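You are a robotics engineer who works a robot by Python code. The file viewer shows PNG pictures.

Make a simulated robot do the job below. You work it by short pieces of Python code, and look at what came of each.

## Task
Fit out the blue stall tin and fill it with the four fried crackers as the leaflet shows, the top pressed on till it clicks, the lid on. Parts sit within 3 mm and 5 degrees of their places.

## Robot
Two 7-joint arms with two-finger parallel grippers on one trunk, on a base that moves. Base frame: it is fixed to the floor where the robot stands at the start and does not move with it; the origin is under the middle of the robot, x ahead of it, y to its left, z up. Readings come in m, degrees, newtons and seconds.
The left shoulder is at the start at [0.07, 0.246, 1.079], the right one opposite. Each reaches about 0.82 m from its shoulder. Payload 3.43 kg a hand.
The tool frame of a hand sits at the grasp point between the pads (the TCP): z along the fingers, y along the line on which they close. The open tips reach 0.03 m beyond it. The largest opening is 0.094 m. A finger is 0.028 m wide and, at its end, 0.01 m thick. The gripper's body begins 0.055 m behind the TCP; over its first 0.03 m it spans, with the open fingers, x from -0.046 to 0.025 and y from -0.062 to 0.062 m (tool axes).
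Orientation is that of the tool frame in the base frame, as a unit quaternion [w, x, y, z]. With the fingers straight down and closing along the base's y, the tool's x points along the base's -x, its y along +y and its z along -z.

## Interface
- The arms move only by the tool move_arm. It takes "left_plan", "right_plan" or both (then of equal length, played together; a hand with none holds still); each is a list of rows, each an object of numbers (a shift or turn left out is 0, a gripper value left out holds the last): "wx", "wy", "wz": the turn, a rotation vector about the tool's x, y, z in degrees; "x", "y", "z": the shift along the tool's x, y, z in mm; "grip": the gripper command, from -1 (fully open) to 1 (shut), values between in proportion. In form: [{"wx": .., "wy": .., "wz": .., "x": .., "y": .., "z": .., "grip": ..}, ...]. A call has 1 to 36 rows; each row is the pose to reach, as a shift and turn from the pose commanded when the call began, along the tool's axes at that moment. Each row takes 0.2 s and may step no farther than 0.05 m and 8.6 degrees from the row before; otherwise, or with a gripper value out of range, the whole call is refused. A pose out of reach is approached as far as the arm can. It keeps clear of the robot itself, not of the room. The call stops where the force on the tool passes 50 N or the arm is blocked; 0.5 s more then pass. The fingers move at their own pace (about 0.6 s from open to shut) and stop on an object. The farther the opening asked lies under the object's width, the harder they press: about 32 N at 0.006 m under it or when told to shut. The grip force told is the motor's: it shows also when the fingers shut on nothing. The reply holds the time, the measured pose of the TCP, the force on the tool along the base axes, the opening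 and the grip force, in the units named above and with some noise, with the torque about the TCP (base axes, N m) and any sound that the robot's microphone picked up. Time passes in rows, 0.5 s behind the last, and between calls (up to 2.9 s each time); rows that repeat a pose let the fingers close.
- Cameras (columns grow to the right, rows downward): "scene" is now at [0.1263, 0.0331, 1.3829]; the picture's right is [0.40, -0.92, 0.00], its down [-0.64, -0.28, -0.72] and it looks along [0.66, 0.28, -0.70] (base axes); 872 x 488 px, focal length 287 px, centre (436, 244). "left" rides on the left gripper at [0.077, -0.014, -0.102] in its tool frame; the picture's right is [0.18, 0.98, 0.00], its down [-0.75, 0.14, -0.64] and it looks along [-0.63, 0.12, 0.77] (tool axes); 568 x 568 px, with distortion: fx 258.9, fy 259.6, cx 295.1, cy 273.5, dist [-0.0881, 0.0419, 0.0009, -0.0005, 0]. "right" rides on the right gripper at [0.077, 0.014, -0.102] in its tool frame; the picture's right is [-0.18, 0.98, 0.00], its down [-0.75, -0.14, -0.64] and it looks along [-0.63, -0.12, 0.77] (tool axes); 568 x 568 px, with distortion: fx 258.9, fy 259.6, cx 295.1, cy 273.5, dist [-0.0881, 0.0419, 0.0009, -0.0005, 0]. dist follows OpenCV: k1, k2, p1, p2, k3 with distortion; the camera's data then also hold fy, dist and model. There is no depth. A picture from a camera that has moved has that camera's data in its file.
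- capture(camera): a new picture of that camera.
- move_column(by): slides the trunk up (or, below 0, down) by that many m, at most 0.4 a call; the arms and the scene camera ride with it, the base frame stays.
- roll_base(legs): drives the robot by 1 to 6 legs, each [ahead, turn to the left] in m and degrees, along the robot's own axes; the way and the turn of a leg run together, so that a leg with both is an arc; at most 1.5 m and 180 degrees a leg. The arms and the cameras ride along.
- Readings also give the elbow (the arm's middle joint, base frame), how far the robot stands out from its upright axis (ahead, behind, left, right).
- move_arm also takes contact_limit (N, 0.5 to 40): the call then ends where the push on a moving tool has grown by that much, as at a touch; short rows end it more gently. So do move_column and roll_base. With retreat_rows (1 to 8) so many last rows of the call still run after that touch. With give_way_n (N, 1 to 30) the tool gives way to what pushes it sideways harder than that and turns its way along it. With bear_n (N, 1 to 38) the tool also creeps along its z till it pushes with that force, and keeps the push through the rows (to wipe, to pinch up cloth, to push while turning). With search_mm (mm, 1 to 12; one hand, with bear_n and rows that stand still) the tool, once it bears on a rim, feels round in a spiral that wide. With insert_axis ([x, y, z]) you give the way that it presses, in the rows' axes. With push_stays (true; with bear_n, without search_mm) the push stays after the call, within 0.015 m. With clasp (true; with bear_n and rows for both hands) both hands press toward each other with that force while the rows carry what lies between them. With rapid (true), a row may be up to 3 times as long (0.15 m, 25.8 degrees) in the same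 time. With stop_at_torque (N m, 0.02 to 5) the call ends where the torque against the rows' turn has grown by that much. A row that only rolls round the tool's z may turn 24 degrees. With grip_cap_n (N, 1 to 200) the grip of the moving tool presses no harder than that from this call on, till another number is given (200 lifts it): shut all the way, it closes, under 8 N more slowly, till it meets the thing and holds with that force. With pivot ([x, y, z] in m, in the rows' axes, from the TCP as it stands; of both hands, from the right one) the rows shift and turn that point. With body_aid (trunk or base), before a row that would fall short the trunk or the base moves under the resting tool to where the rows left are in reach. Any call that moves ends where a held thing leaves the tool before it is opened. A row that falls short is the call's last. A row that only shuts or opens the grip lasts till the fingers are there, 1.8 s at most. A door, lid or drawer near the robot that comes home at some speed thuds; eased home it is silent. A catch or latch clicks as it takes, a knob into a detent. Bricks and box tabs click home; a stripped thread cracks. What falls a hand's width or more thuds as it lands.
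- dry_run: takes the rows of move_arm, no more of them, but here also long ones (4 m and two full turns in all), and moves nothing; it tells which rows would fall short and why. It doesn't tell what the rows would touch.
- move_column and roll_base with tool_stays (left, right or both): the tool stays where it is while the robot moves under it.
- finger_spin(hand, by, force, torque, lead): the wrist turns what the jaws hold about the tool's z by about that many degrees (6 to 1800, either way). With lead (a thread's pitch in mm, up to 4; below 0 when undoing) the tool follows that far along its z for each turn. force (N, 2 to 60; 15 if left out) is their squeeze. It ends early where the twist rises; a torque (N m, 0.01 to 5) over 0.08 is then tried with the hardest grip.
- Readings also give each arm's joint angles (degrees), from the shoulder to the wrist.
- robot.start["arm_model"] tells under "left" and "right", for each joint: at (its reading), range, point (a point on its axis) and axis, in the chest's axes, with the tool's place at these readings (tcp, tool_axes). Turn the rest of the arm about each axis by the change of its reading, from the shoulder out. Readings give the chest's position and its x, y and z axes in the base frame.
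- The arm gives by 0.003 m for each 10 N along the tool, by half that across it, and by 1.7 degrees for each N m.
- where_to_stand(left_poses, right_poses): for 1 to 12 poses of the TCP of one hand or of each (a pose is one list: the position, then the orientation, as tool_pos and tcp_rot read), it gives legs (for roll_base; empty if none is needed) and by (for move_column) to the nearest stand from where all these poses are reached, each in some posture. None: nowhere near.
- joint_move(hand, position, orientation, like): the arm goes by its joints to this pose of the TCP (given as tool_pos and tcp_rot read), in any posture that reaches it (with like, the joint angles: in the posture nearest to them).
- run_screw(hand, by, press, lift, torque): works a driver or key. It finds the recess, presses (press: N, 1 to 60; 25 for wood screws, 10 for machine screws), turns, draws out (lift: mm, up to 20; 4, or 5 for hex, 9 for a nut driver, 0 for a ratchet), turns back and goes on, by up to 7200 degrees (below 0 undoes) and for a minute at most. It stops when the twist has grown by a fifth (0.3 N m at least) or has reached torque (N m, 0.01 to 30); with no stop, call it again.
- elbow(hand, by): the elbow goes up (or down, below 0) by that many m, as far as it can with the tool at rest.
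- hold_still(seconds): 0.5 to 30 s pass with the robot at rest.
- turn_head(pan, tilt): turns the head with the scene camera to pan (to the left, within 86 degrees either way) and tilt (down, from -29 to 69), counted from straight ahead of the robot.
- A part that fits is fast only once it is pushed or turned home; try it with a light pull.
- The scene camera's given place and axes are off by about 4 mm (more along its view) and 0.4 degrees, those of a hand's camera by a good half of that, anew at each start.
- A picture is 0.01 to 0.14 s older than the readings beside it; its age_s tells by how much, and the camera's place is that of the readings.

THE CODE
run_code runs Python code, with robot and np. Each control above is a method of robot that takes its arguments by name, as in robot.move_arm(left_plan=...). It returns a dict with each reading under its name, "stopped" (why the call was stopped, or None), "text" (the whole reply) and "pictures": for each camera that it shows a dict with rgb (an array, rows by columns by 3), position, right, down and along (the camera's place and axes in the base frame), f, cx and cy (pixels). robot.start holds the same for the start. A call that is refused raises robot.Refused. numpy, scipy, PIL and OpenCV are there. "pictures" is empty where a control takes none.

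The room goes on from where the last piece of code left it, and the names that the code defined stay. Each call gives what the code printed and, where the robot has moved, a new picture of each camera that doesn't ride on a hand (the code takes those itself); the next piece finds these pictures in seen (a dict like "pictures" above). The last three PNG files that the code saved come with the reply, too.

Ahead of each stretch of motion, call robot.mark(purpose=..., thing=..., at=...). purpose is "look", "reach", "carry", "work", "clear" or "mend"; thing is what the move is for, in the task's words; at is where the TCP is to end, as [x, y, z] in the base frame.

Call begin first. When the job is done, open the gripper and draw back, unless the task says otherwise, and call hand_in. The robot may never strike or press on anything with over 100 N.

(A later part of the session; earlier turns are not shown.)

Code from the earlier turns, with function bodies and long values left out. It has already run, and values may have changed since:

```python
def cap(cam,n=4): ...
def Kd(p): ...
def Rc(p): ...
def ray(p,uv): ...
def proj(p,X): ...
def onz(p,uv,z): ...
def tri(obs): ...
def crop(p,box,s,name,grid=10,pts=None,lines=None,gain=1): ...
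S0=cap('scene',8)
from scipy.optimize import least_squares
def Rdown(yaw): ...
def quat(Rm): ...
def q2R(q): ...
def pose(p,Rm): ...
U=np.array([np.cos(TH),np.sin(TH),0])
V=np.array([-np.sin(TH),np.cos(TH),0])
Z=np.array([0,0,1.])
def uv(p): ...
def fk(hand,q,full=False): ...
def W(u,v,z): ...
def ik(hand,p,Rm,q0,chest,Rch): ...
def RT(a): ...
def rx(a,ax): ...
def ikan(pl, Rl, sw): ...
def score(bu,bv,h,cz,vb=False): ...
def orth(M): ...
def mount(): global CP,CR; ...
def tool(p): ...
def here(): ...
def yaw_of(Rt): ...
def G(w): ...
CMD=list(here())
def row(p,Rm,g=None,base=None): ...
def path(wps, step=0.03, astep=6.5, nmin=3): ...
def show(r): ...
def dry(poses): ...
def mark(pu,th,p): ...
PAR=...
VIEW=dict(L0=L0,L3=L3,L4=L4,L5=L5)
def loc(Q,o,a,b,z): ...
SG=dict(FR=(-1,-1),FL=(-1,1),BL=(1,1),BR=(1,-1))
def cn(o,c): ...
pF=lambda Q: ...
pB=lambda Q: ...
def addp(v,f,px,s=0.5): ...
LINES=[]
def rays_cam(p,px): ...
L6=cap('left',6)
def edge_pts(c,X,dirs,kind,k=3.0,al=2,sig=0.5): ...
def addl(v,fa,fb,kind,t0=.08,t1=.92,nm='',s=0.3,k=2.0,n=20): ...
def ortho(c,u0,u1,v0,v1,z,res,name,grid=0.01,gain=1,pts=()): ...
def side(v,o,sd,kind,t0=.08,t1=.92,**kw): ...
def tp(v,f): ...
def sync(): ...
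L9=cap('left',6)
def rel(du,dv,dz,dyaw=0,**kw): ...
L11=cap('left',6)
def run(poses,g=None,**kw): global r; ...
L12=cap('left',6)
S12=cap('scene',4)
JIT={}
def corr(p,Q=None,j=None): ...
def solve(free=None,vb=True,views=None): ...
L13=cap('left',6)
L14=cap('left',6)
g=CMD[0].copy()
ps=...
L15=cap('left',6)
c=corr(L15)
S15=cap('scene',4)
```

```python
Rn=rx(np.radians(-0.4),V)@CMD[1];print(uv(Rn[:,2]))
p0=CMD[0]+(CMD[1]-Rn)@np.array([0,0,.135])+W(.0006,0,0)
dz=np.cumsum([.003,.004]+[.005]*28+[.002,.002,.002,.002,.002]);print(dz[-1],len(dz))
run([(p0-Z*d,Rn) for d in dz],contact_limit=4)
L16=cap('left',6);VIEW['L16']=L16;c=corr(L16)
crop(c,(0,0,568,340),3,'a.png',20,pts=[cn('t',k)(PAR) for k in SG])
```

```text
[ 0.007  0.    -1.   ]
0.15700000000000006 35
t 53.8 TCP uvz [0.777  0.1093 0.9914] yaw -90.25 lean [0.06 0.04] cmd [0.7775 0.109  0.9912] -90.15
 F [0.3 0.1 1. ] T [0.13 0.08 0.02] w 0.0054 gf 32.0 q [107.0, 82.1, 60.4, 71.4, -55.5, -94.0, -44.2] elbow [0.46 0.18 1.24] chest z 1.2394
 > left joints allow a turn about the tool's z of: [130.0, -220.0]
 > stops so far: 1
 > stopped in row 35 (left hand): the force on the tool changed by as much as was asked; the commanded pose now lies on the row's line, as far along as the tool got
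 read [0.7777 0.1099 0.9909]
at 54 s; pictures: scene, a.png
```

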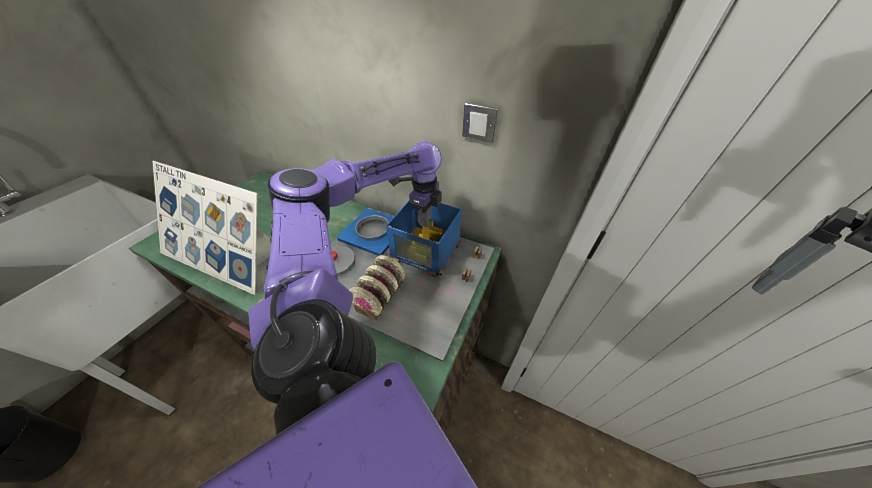

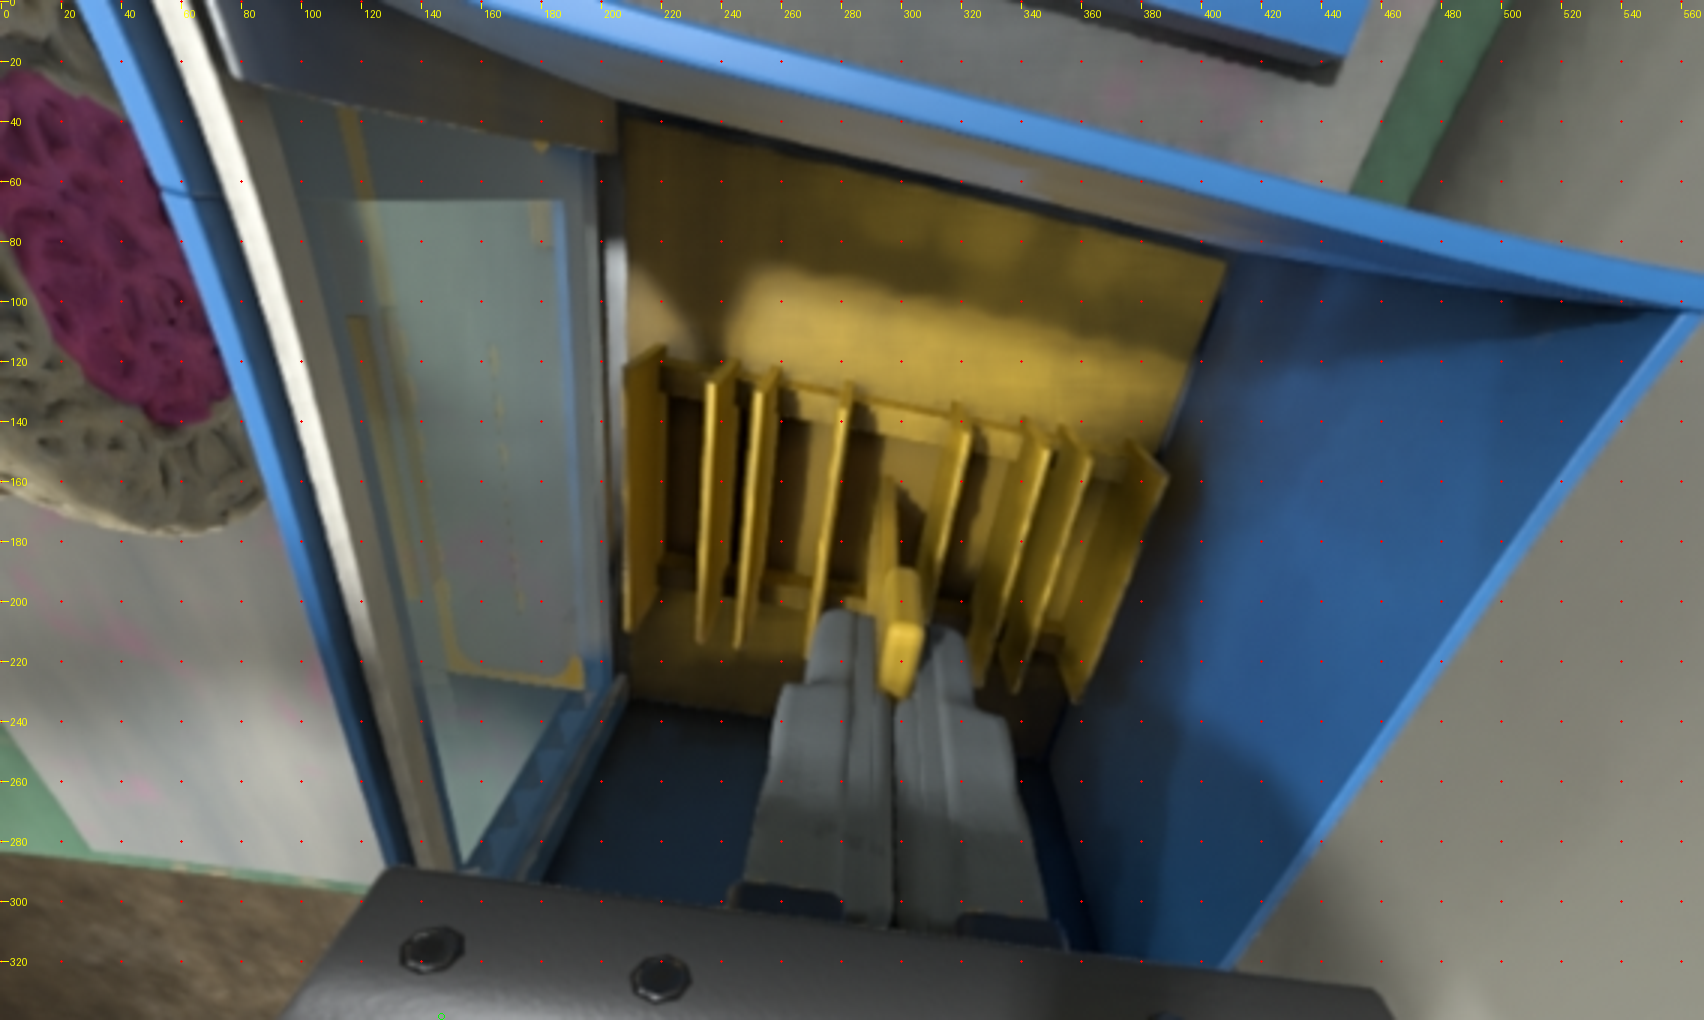

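```python
def onplane(c,px,p0,n):
    v=ray(c,px);return c['position']+v*((p0-c['position'])@n)/(v@n)
def intool(c,px,x): return c['Rt'].T@(onplane(c,px,c['tcp']+c['Rt'][:,0]*x,c['Rt'][:,0])-c['tcp'])
c=corr(L6)
for px in [(324.5,210.5),(338,213),(342,217),(348,238),(359.5,243),(366,267),(373.5,285),(381,308)]: print(px,intool(c,px,0.0138)-np.array([0,.0149,0]))
for px in [(269.2,200.8),(254,199.5),(250.5,204),(244,222.5),(233.5,223),(224,253),(215,276),(210,287)]: print(px,intool(c,px,0.0138)+np.array([0,.0149,0]))
for px in [(128,289),(459,330),(85,352),(492,390),(95,365),(487,398)]: print('body',px,intool(c,px,0.025))
# rack geometry from L13 (on board) and L12/L11
c=corr(L13)
def inr(X):
    d=uv(X)-np.array([PAR['ru'],PAR['rv'],PAR['rz']]);return rx(-np.radians(PAR['ry']),Z)@d
X,e=tri([(c,(388,157.5)),(corr(L12),(130,168)),(corr(L11),(116,177))]);print('div corner',inr(X),e)
X,e=tri([(c,(358.7,234)),(corr(L12),(196.5,185.5)),(corr(L11),(188,195))]);print('div corner',inr(X),e)
CK=[dict(u=u,v=.1425,z=.906,R=.053,h=.0072,l=0,y=0) for u in (.493,.533,.573,.613)]
def circ(k,s,R=None,a=np.linspace(0,2*np.pi,49)):
    Rm=rx(np.radians(k['y']),Z)@rx(np.radians(k['l']),V);n=Rm@U
    return W(k['u'],k['v'],k['z'])+n*s*k['h']+(R or k['R'])*(np.cos(a)[:,None]*(Rm@V)+np.sin(a)[:,None]*(Rm@Z))
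def ckl(): return [circ(k,s) for k in CK for s in(-1,1)]
crop(corr(L13),(370,70,568,320),5,'a.png',10,lines=ckl())
crop(corr(L9),(50,0,250,150),7,'b.png',10,lines=ckl())
crop(corr(L12),(0,0,250,290),5,'c.png',10,lines=ckl())
```

```text
(324.5, 210.5) [0.0138 0.0006 0.0299]
(338, 213) [0.0138 0.0084 0.0297]
(342, 217) [0.0138 0.0102 0.0256]
(348, 238) [0.0138 0.01   0.0039]
(359.5, 243) [0.0138 0.0154 0.001 ]
(366, 267) [ 0.0138  0.0145 -0.0177]
(373.5, 285) [ 0.0138  0.0152 -0.0288]
(381, 308) [ 0.0138  0.0151 -0.041 ]
(269.2, 200.8) [ 0.0138 -0.0009  0.0302]
(254, 199.5) [ 0.0138 -0.0091  0.0287]
(250.5, 204) [ 0.0138 -0.0101  0.0227]
(244, 222.5) [ 0.0138 -0.0105  0.0029]
(233.5, 223) [ 0.0138 -0.015   0.001 ]
(224, 253) [ 0.0138 -0.0144 -0.0223]
(215, 276) [ 0.0138 -0.0146 -0.0359]
(210, 287) [ 0.0138 -0.0149 -0.0415]
body (128, 289) [ 0.025  -0.0463 -0.0573]
body (459, 330) [ 0.025   0.046  -0.0574]
body (85, 352) [ 0.025  -0.0461 -0.0755]
body (492, 390) [ 0.025   0.0454 -0.0755]
body (95, 365) [ 0.025  -0.0428 -0.0779]
body (487, 398) [ 0.025   0.0426 -0.0776]
div corner [-0.0335  0.0667  0.0363] [0.31, 0.19, 0.1]
div corner [0.0344 0.066  0.0373] [0.85, 0.67, 0.32]
at 54 s; pictures: a.png, b.png, c.png
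```

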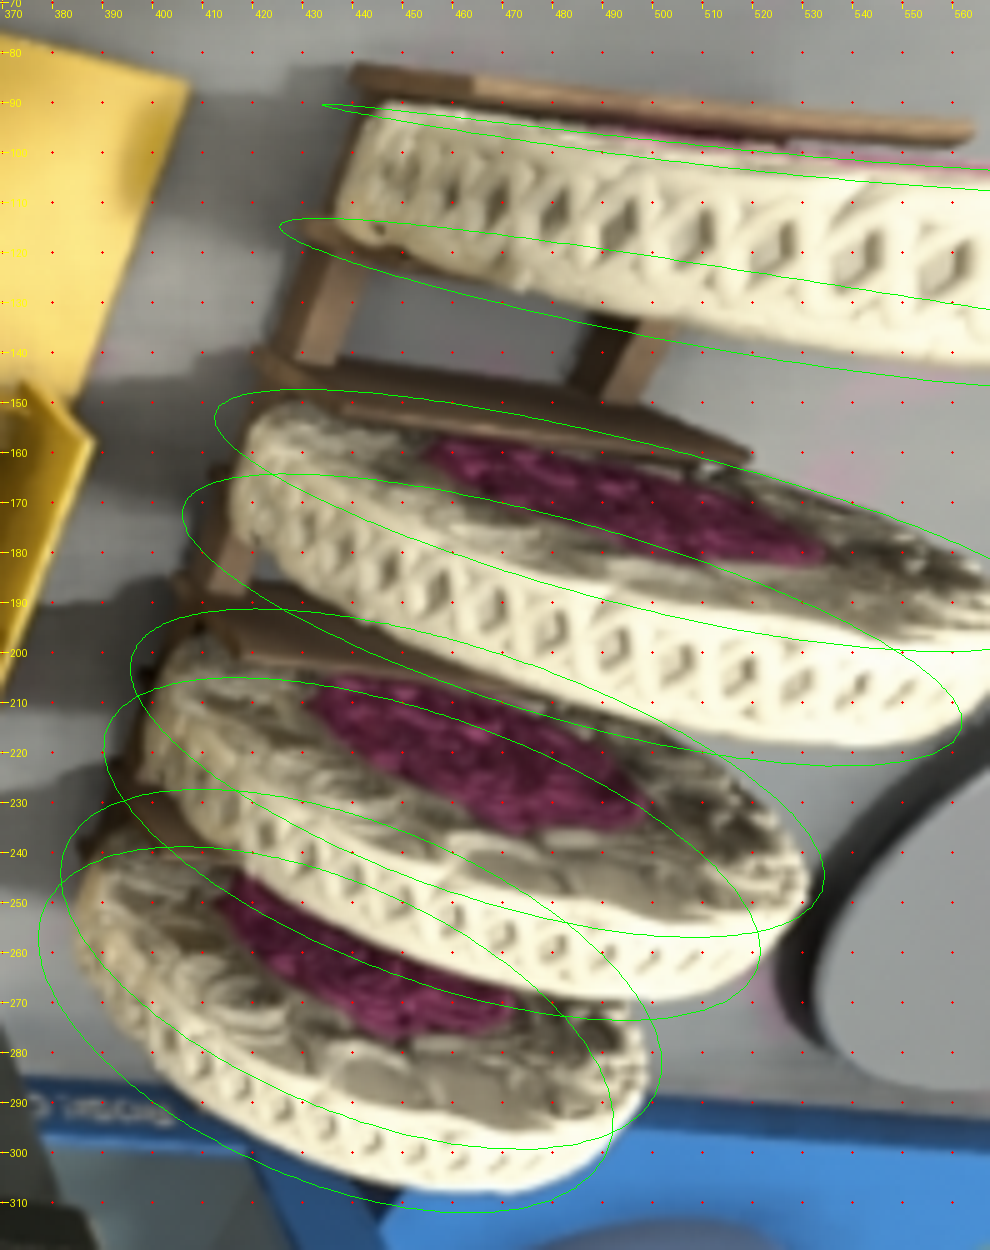

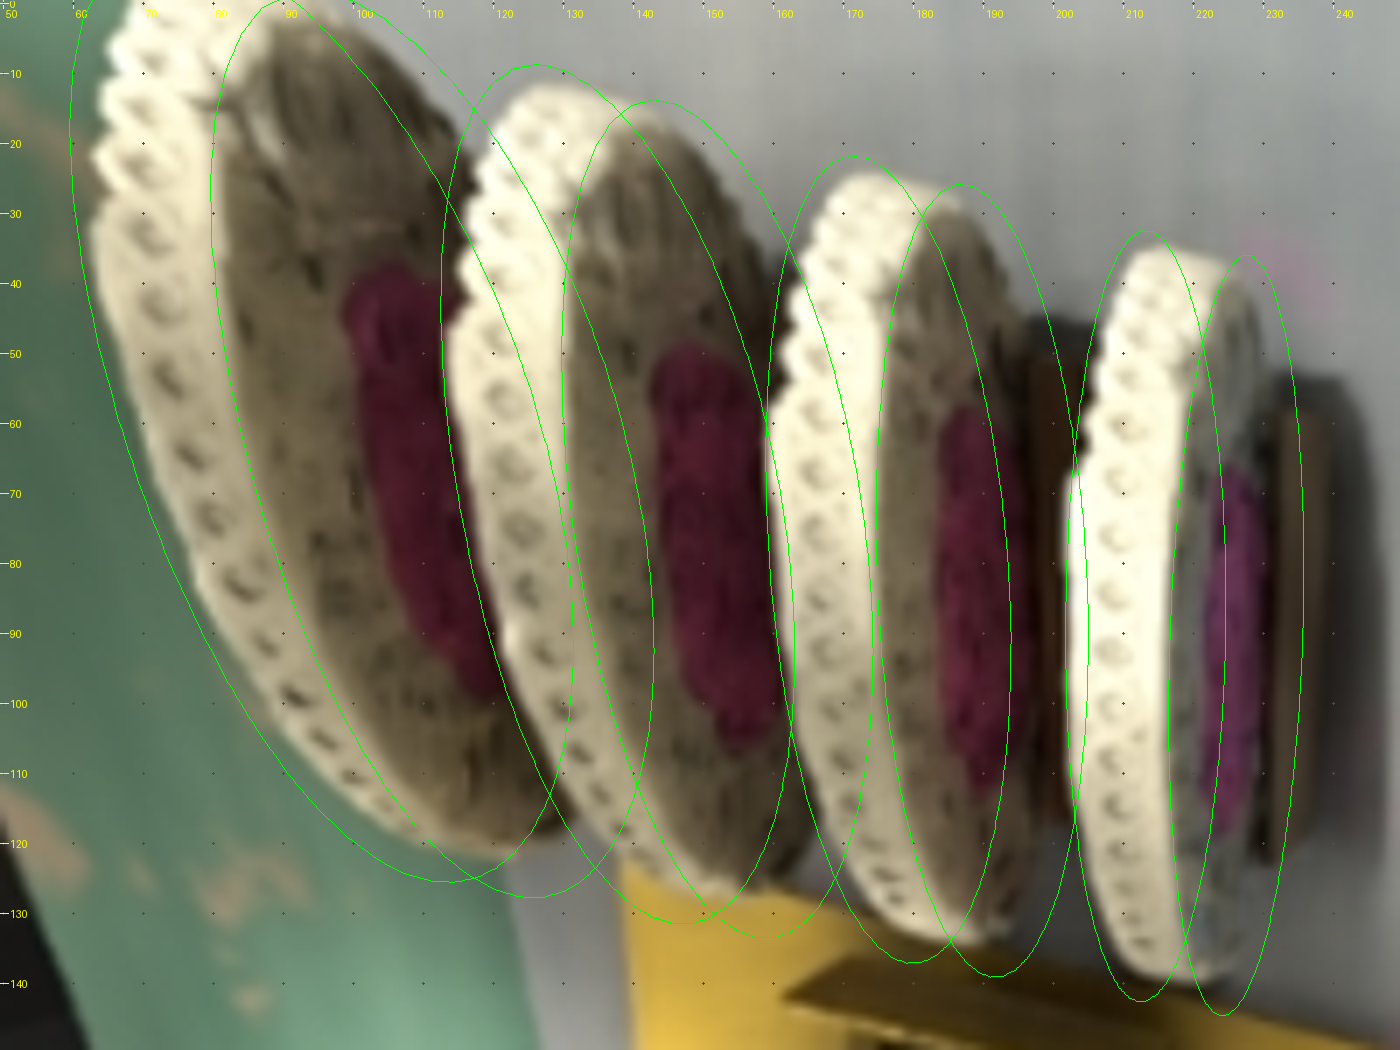

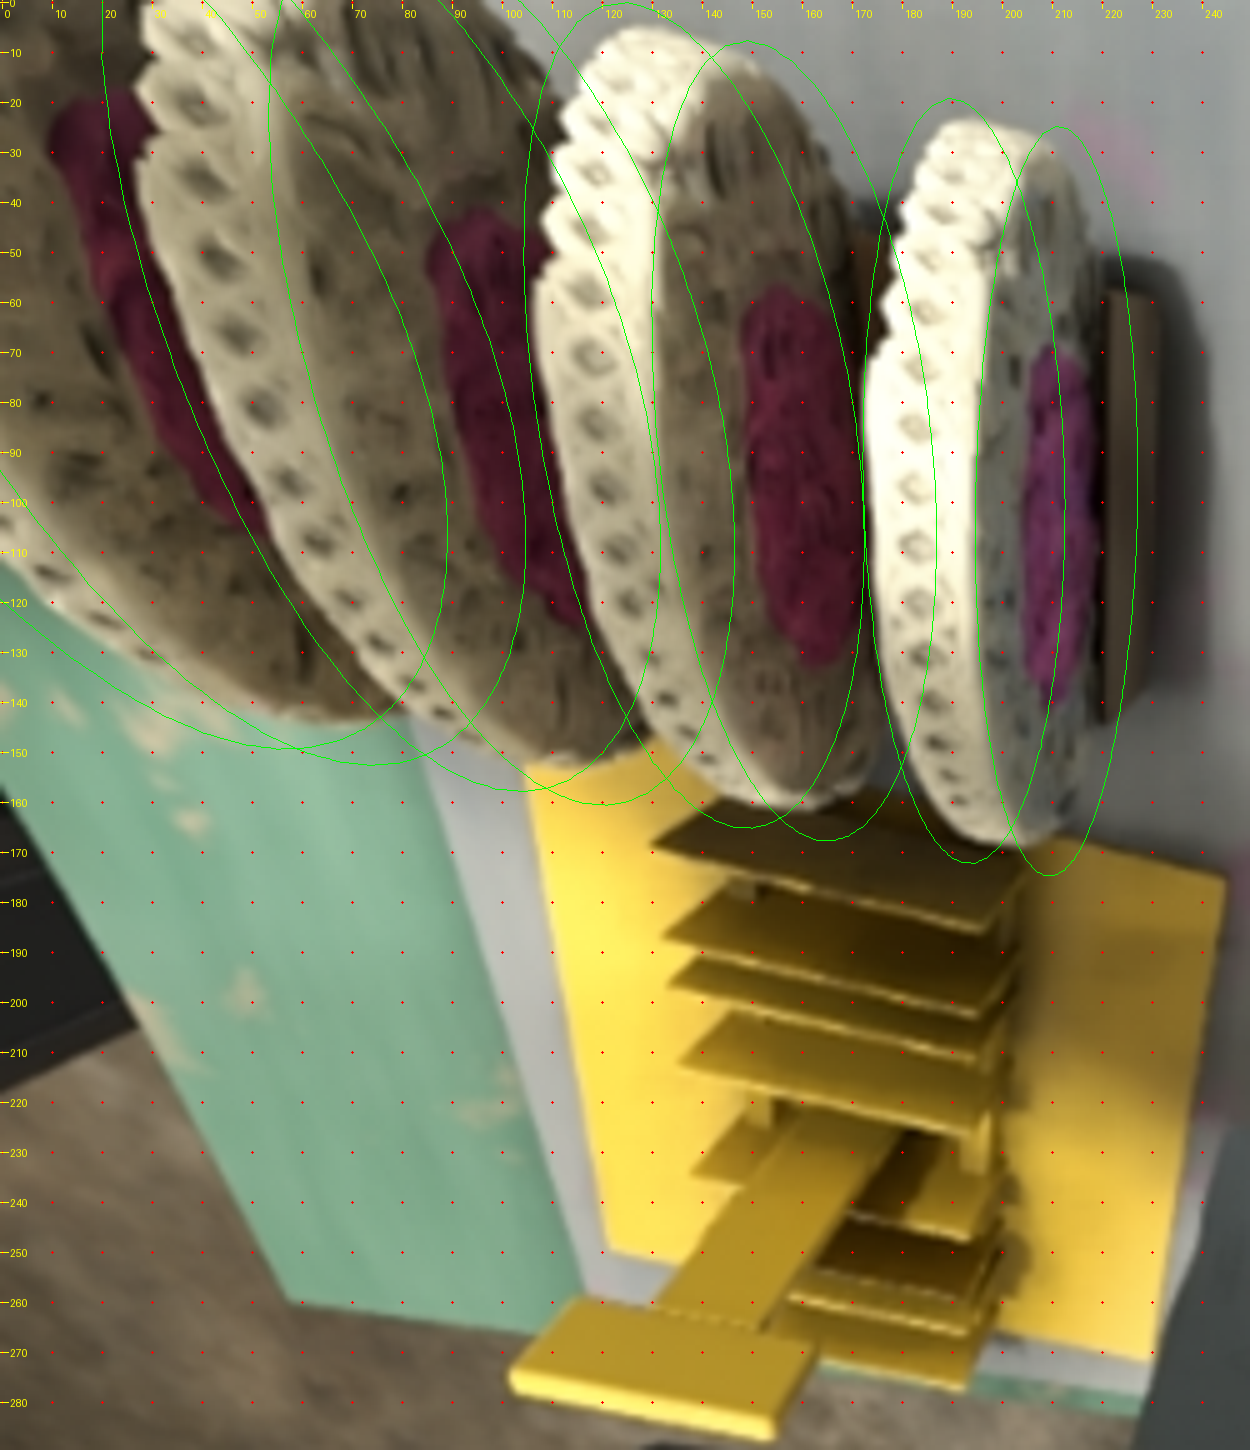

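```python
CO=[('L9',3,-1,[(202,72),(202,95),(203.5,115),(207,132),(212,138.7),(212,35.5),(206,48)]),('L9',3,1,[(224,38),(219.5,52),(217,75),(216.5,100),(218,125),(223,139.5)]),
('L9',2,-1,[(172,24),(165,33),(159.5,60),(161,85),(164.5,110),(171,127),(178,132.5)]),('L9',2,1,[(185,28.5),(179,38),(175.3,60),(175.5,85),(179,110),(184,127)]),
('L9',1,-1,[(125,12),(117.5,23),(113.5,48),(116.5,70),(122,95),(131,114),(142,125.5)]),('L9',1,1,[(140,16),(133,27),(130,45),(131,70),(136,97),(146,120)]),
('L9',0,-1,[(64,8),(62.5,33),(67,55),(77.5,82),(91,105),(105,117)]),('L9',0,1,[(88,3),(81.3,20),(83,45),(90,73),(101,101),(120,122)]),
('L12',3,-1,[(191,23.3),(180,40),(172.7,75),(173,105),(176,135),(182,156),(192,167)]),('L12',3,1,[(210,27),(200,48),(195.5,80),(194.5,110),(197,145),(208,169)]),
('L12',2,-1,[(125,5),(111,23),(106.3,60),(109.5,90),(118,122),(130,146),(146,160)]),('L12',2,1,[(146,11),(134,32),(130.5,60),(133,100),(141,135),(161,161.5)]),
('L12',1,-1,[(27,17),(28,38),(38,70),(53,105),(72,133),(90,147)]),('L12',1,1,[(57,22),(58,50),(66,85),(80,118),(100,145)]),
('L13',0,-1,[(460,92.5),(520,100.5),(560,105.5)]),('L13',0,1,[(437,113),(460,123),(520,136),(560,142)]),
('L13',1,-1,[(420,155),(460,178),(500,189.5),(545,197)]),('L13',1,1,[(416,175),(450,196),(500,213),(540,218.3),(560,215)]),
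('L13',2,-1,[(402,203),(430,229),(470,246.5),(505,254),(531.5,246)]),('L13',2,1,[(397,222),(420,243),(460,263),(495,269.5),(517,264)]),
('L13',3,-1,[(388,244),(410,273),(440,289),(475,295.5),(499,284)]),('L13',3,1,[(385,260),(405,286),(435,303),(465,308),(488,300)])]
def cks(x): return [dict(u=x[3*i],l=x[3*i+1],y=x[3*i+2],v=x[12],z=x[13],R=x[14],h=x[15]) for i in range(4)]
CC={v:corr(VIEW[v]) for v in('L9','L12','L13')};aa=np.linspace(0,2*np.pi,181)
def dcurve(P_,pts):
    o=[]
    for q in np.array(pts,float):
        i=np.argmin(np.linalg.norm((P_[1:]+P_[:-1])/2-q,axis=1));t=P_[i+1]-P_[i];t/=np.linalg.norm(t);d=q-P_[i];o.append(t[0]*d[1]-t[1]*d[0])
    return o
def f(x):
    K=cks(x);o=[]
    for v,i,s,pts in CO: o+=dcurve(proj(CC[v],circ(K[i],s,a=aa)),pts)
    return np.r_[o,x[1:12:3]/2,x[2:12:3]/1]
s=least_squares(f,[.493,0,0,.533,0,0,.573,0,0,.613,0,0,.1435,.906,.05,.007],loss='soft_l1',x_scale='jac');CK=cks(s.x)
for k in CK: print({a:round(float(b),4) for a,b in k.items()})
print(s.fun.std())
crop(corr(L12),(0,0,250,190),5,'a.png',10,lines=ckl())
crop(S12,(450,90,510,150),12,'b.png',10)
crop(S0,(490,20,555,85),12,'c.png',10)
```

```text
{'u': 0.4926, 'l': -0.2206, 'y': -0.7545, 'v': 0.1444, 'z': 0.906, 'R': 0.0496, 'h': 0.0068}
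{'u': 0.5324, 'l': -0.0267, 'y': -0.6701, 'v': 0.1444, 'z': 0.906, 'R': 0.0496, 'h': 0.0068}
{'u': 0.5722, 'l': -0.2801, 'y': -1.0506, 'v': 0.1444, 'z': 0.906, 'R': 0.0496, 'h': 0.0068}
{'u': 0.6115, 'l': 0.6215, 'y': -0.6359, 'v': 0.1444, 'z': 0.906, 'R': 0.0496, 'h': 0.0068}
0.6944292493564348
at 54 s; pictures: a.png, b.png, c.png
```

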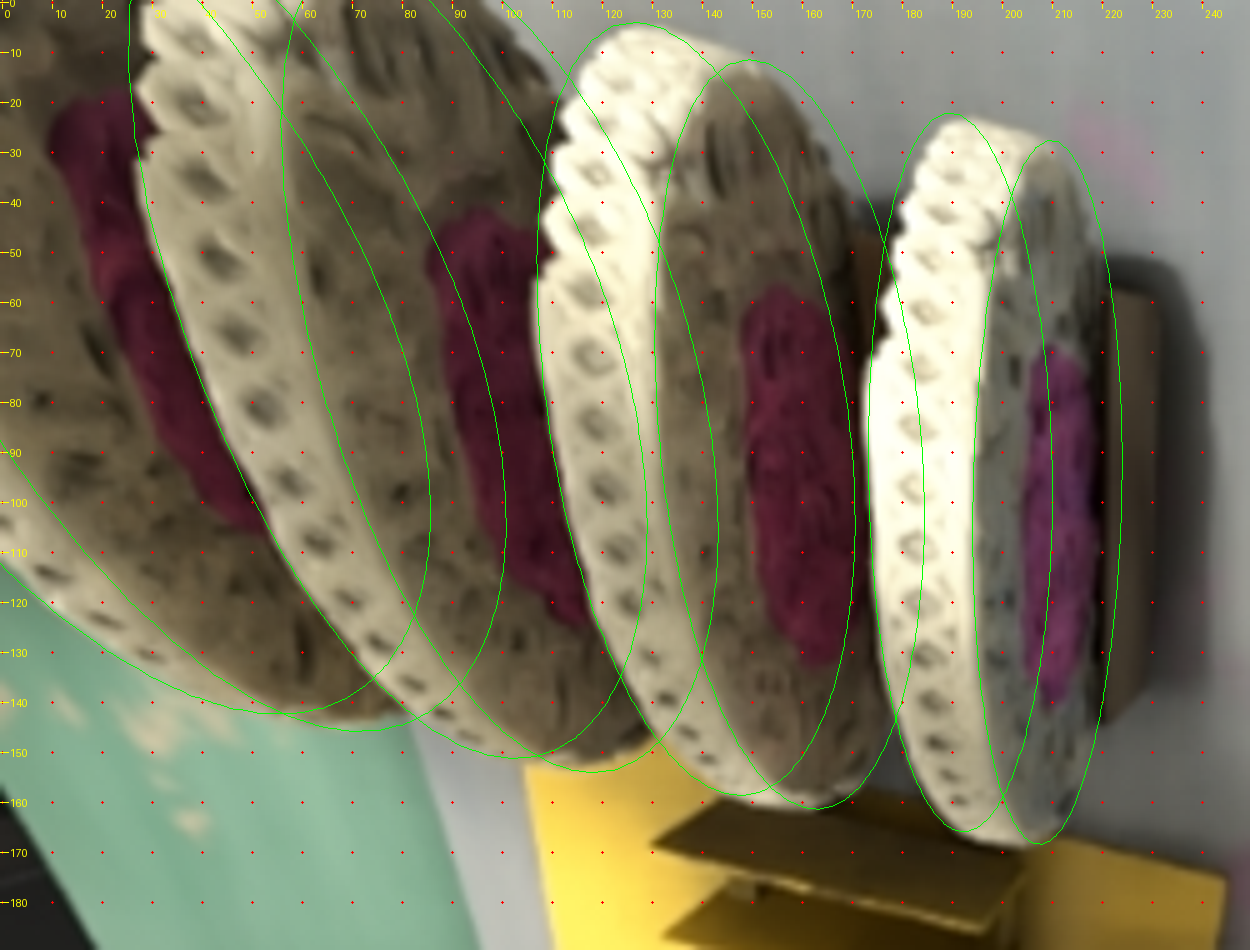

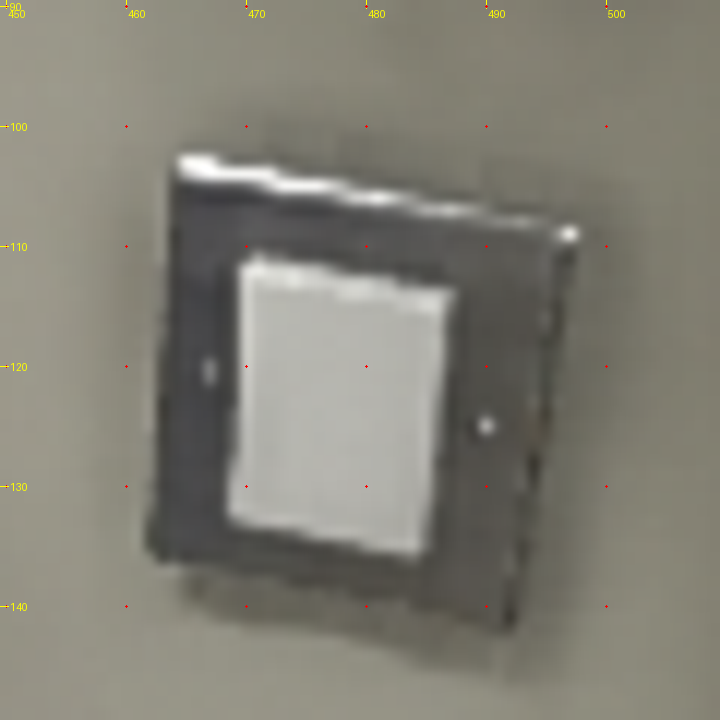

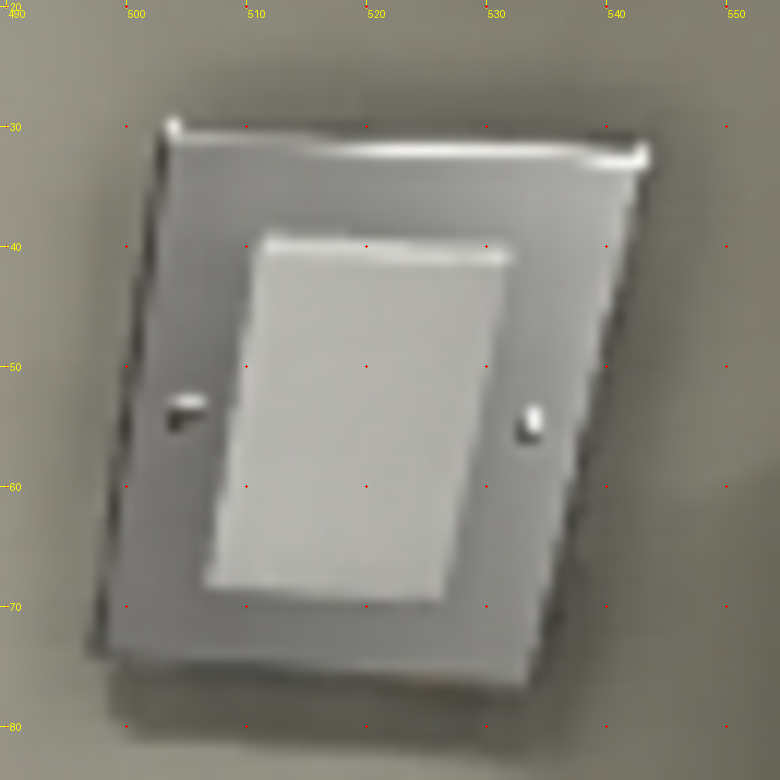

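```python
for a,b in [((505,53.5),(467,120.7)),((533.5,55),(490,125.3)),((506.5,68.3),(468.4,133)),((526.2,69.6),(484.6,135.8)),((502.5,30.5),(463.5,103.5))]:
    X,e=tri([(S0,a),(S12,b)]);print(uv(X),e)
# wrist extent in the scene picture
t,Rt=tool(L15);wc=t-Rt[:,2]*0.19
print(proj(S15,wc),np.linalg.norm(wc-S15['position']),(wc-S15['position'])@S15['along'])
crop(S15,(380,55,470,200),8,'a.png',10,pts=[wc,t],lines=[[t-Rt[:,2]*d+0.05*(np.cos(a)*U+np.sin(a)*V) for a in np.linspace(0,6.283,30)] for d in (.13,.19)])
# rack pose in the tin
PAR.update(qu=.7775,qv=.109,qy=0,qa=.0754,qb=.079,qz=.8573)
for sd,t0,t1 in [('F',.3,.8),('L',.1,.9),('B',.75,.95)]: side('L16','q',sd,'yb',t0,t1,k=3)
addp('L16',cn('q','BL'),(408.3,87));addp('L16',cn('q','FL'),(207.3,38.3));addp('L16',cn('q','FR'),(210.2,231));addp('L16',cn('q','BR'),(347.7,252.5))
addp('L16',cn('o','BR'),(447.5,18.5))
side('L16','t','B','bridge',.2,.6,k=3);side('L16','t','F','bridge',.25,.5,k=3)
solve(free=['qu','qv','qy'],views=['L16'])
c=corr(L16)
ortho(c,.69,.865,.06,.16,0.8573+.0365,0.00014,'b.png',0.005,gain=1.4)
ortho(c,.68,.88,.07,.205,PAR['tz'],0.00016,'c.png',0.01)
```

```text
[0.8986 0.047  1.2434] [0.25, 0.2]
[ 0.8972 -0.0149  1.2435] [0.1, 0.08]
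[0.8914 0.0383 1.2163] [0.02, 0.02]
[ 0.8943 -0.0052  1.2157] [0.15, 0.12]
[0.8962 0.0587 1.2846] [0.14, 0.12]
[[423.8522  94.3575]] 0.6961859581219929 0.6167072057749047
noisy L16 qF 0.3005236661745599 15
qu=0.7769(0.0002), qv=0.1092(0.0002), qy=-0.4258(0.1153)
pts [('L16', (347.7, 252.5), array([-1.1, -1. ]))]
lines [('L16', 'qF', array([-2.1, -0.9])), ('L16', 'qB', array([1. , 0.8]))]
jit {'L16': array([ 0.01, -0.05,  0.81, -0.02, -0.  , -0.  ])}
cost 29.610489865886926 45
at 54 s; pictures: a.png, b.png, c.png
```

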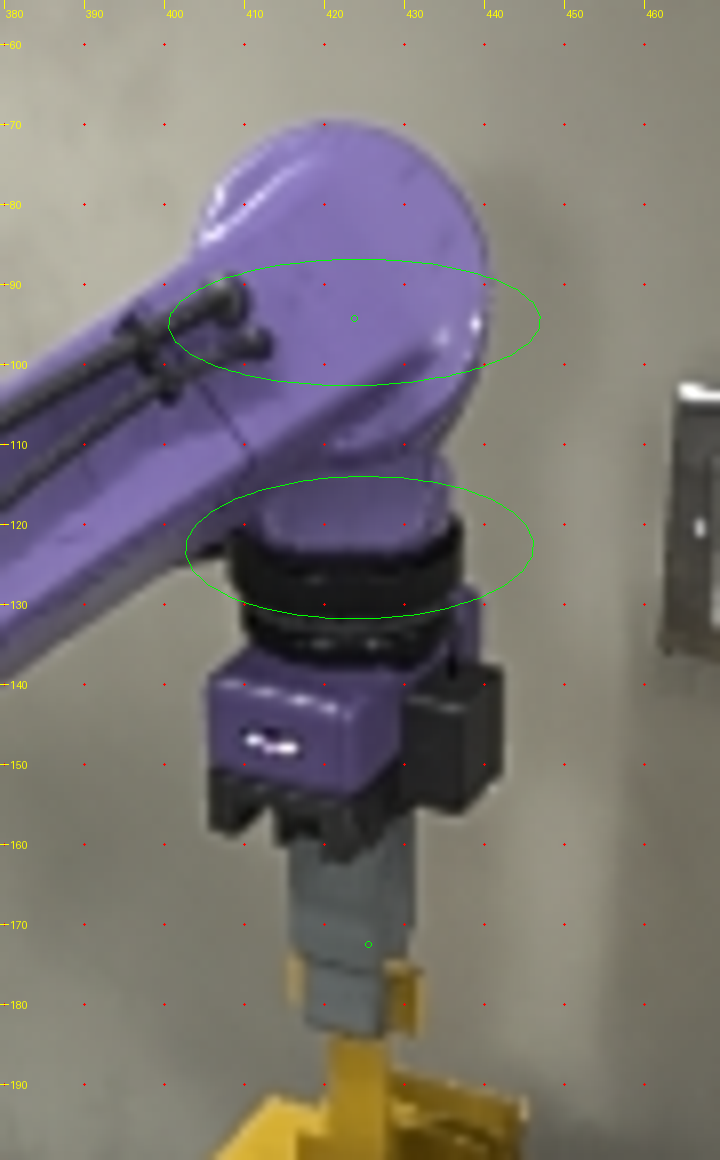

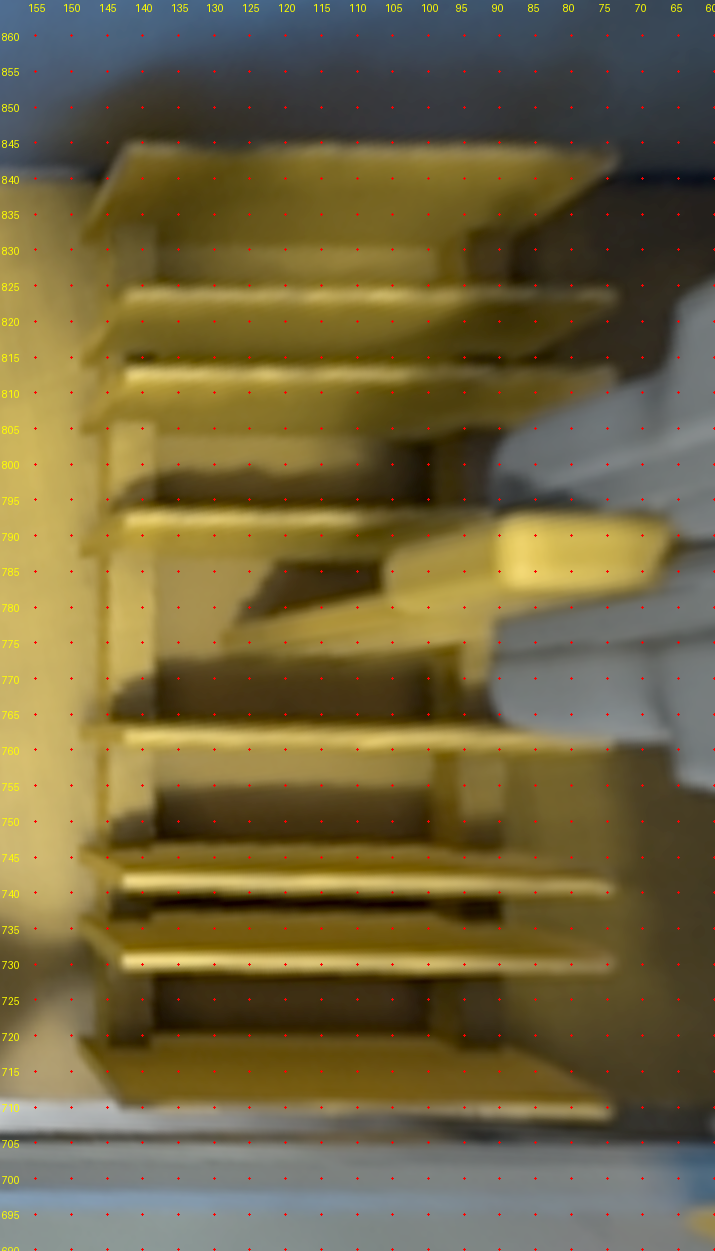

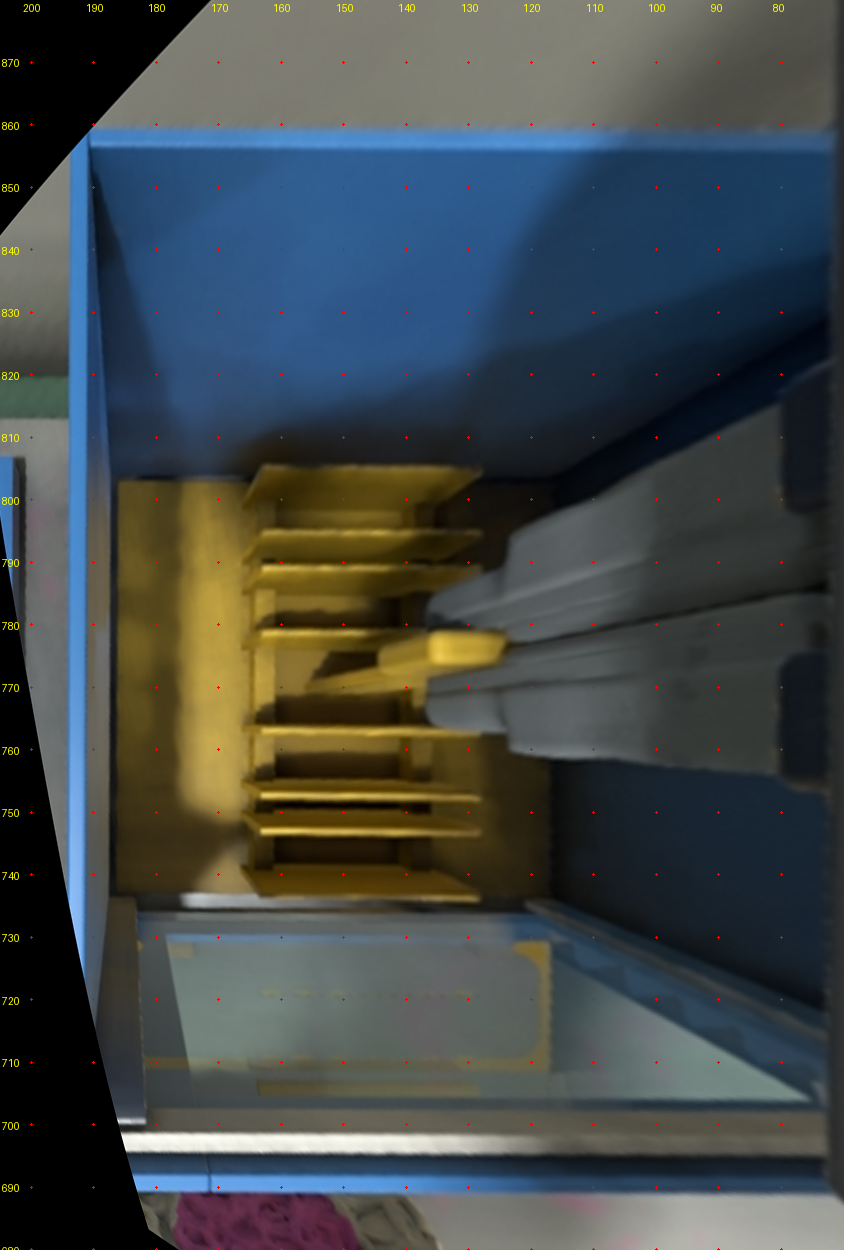

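```python
LINES[:]=[l for l in LINES if not(l[0]=='L16' and l[5] in('qF','qB'))]
mark('clear','yellow rack',CMD[0]+Z*0.05)
run([tuple(CMD)],G(0.028))
gk=lambda i:W(CK[i]['u']+np.radians(CK[i]['l'])*.04,.1444,.9656)
g=gk(3);mark('reach','first fried cracker',g)
ps=path([(W(.775,.11,1.04),RT(-90.2)),(W(.70,.128,1.058),RT(-90.4)),(g+W(.004,0,.055),RT(-90.5)),(g,RT(-90.5))],step=0.028)
dry(ps);run(ps)
L17=cap('left',6);VIEW['L17']=L17;c=corr(L17)
crop(c,(0,0,568,340),3,'a.png',20,lines=ckl(),pts=[cn('t',k)(PAR) for k in SG])
```

```text
t 54.4 TCP uvz [0.7772 0.1095 0.9911] yaw -90.25 lean [0.01 0.09] cmd [0.7775 0.109  0.9912] -90.15
 F [ 0.1 -0.5  0. ] T [ 0.01  0.01 -0.01] w 0.0285 gf 0.0 q [106.9, 82.0, 60.3, 71.3, -55.5, -94.0, -44.2] elbow [0.46 0.18 1.24] chest z 1.2394
 > left_mean force: [-0.36, -0.36, 0.4]
 > right_mean force: [0.06, 0.5, 0.06]
 > left joints allow a turn about the tool's z of: [130.0, -220.0]
 > stops so far: 1
 read [0.7779 0.1101 0.9904]
every row is in reach
t 57.6 TCP uvz [0.6122 0.1452 0.966 ] yaw -90.71 lean [ 0.09 -0.13] cmd [0.612  0.1444 0.9656] -90.5
 F [ 1.3 -0.4 -0.4] T [0.05 0.01 0.  ] w 0.0285 gf 0.1 q [118.1, 121.7, 59.9, 110.9, -70.1, -109.3, -32.8] elbow [0.29 0.25 1.16] chest z 1.2395
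 > left joints allow a turn about the tool's z of: [160.0, -210.0]
 > stops so far: 1
 read [0.6125 0.1444 0.9666]
at 58 s; pictures: scene, a.png
```

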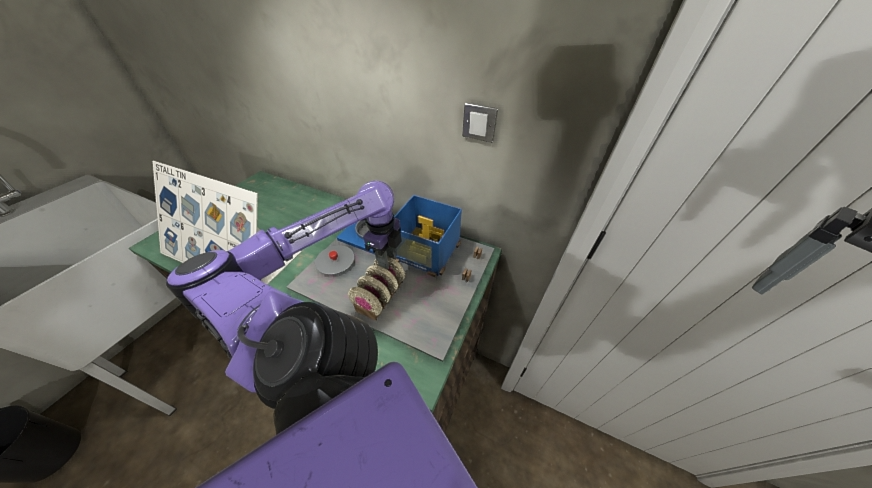

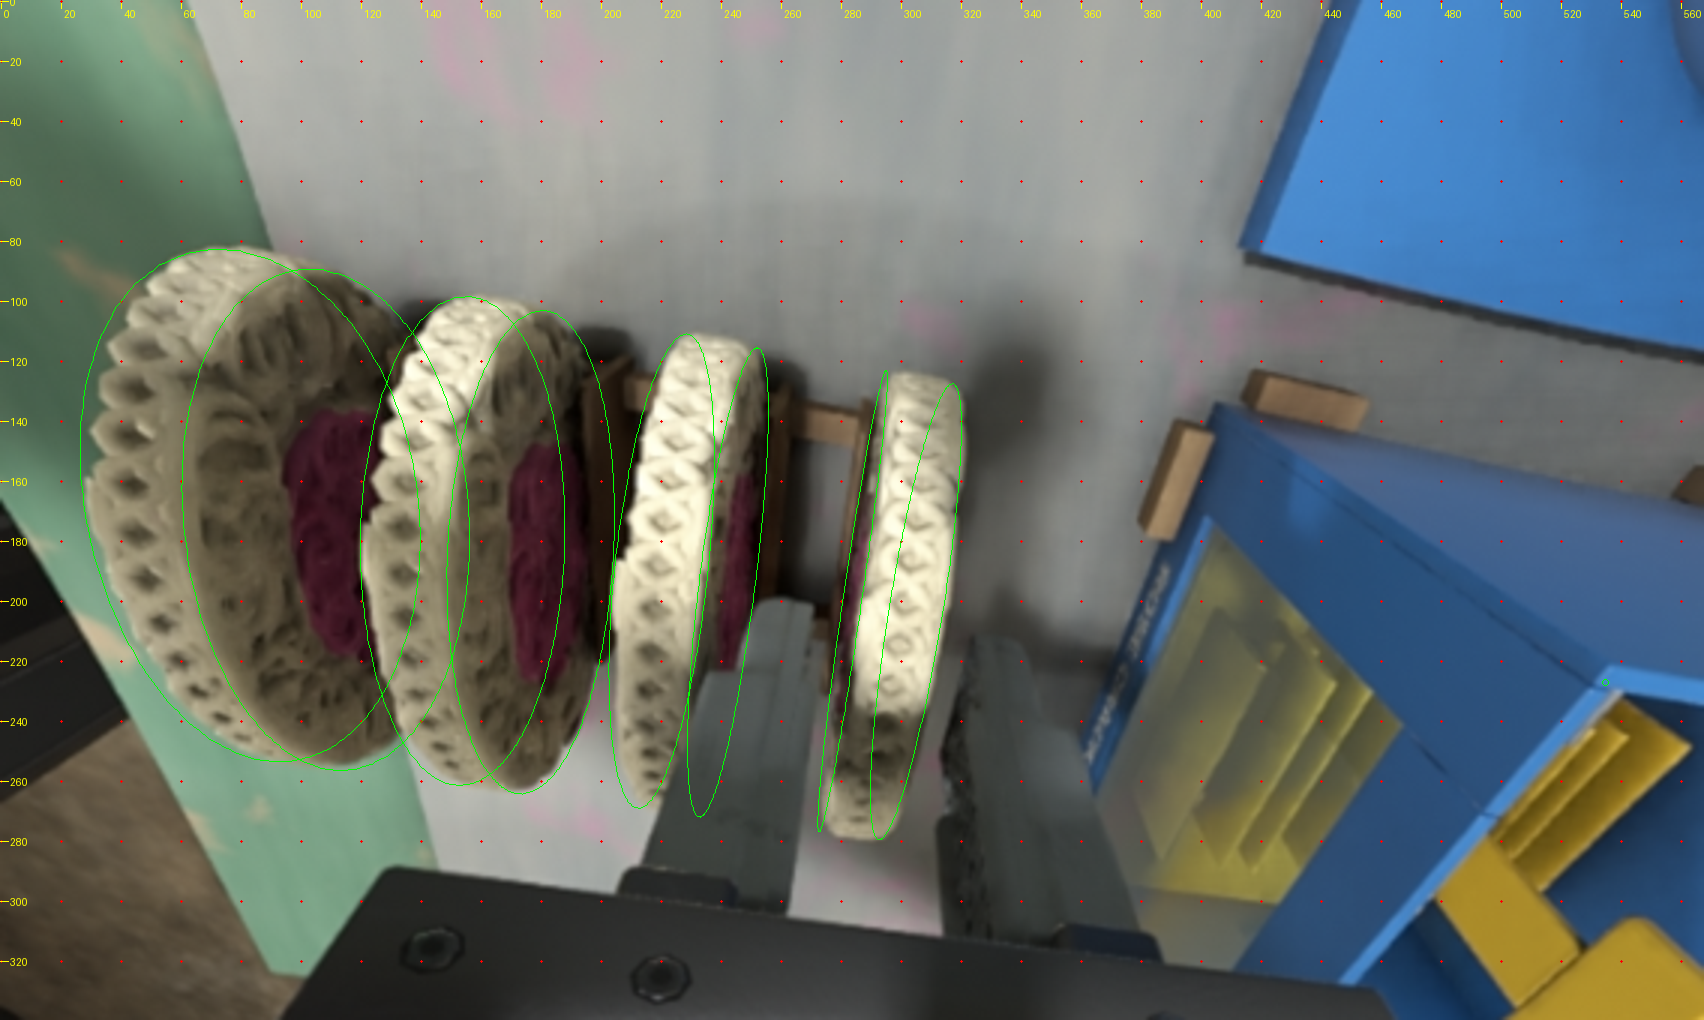

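```python
run([tuple(CMD)],1,grip_cap_n=4)
L18=cap('left',6);VIEW['L18']=L18;c=corr(L18)
crop(c,(220,100,380,320),5,'a.png',10,lines=[circ(CK[3],s) for s in(-1,1)])
```

```text
t 58.7 TCP uvz [0.6123 0.1453 0.9662] yaw -90.68 lean [ 0.09 -0.16] cmd [0.612  0.1444 0.9656] -90.5
 F [ 0.2  0.2 -0.3] T [0.   0.01 0.01] w 0.0148 gf 4.4 q [118.1, 121.7, 59.9, 110.8, -70.1, -109.2, -32.8] elbow [0.29 0.25 1.16] chest z 1.2395
 > left_mean force: [0.1, -0.17, 0.19]
 > right_mean force: [-0.16, 0.01, 0.15]
 > left joints allow a turn about the tool's z of: [160.0, -210.0]
 > stops so far: 1
 read [0.6125 0.1445 0.9668]
at 59 s; pictures: scene, a.png
```

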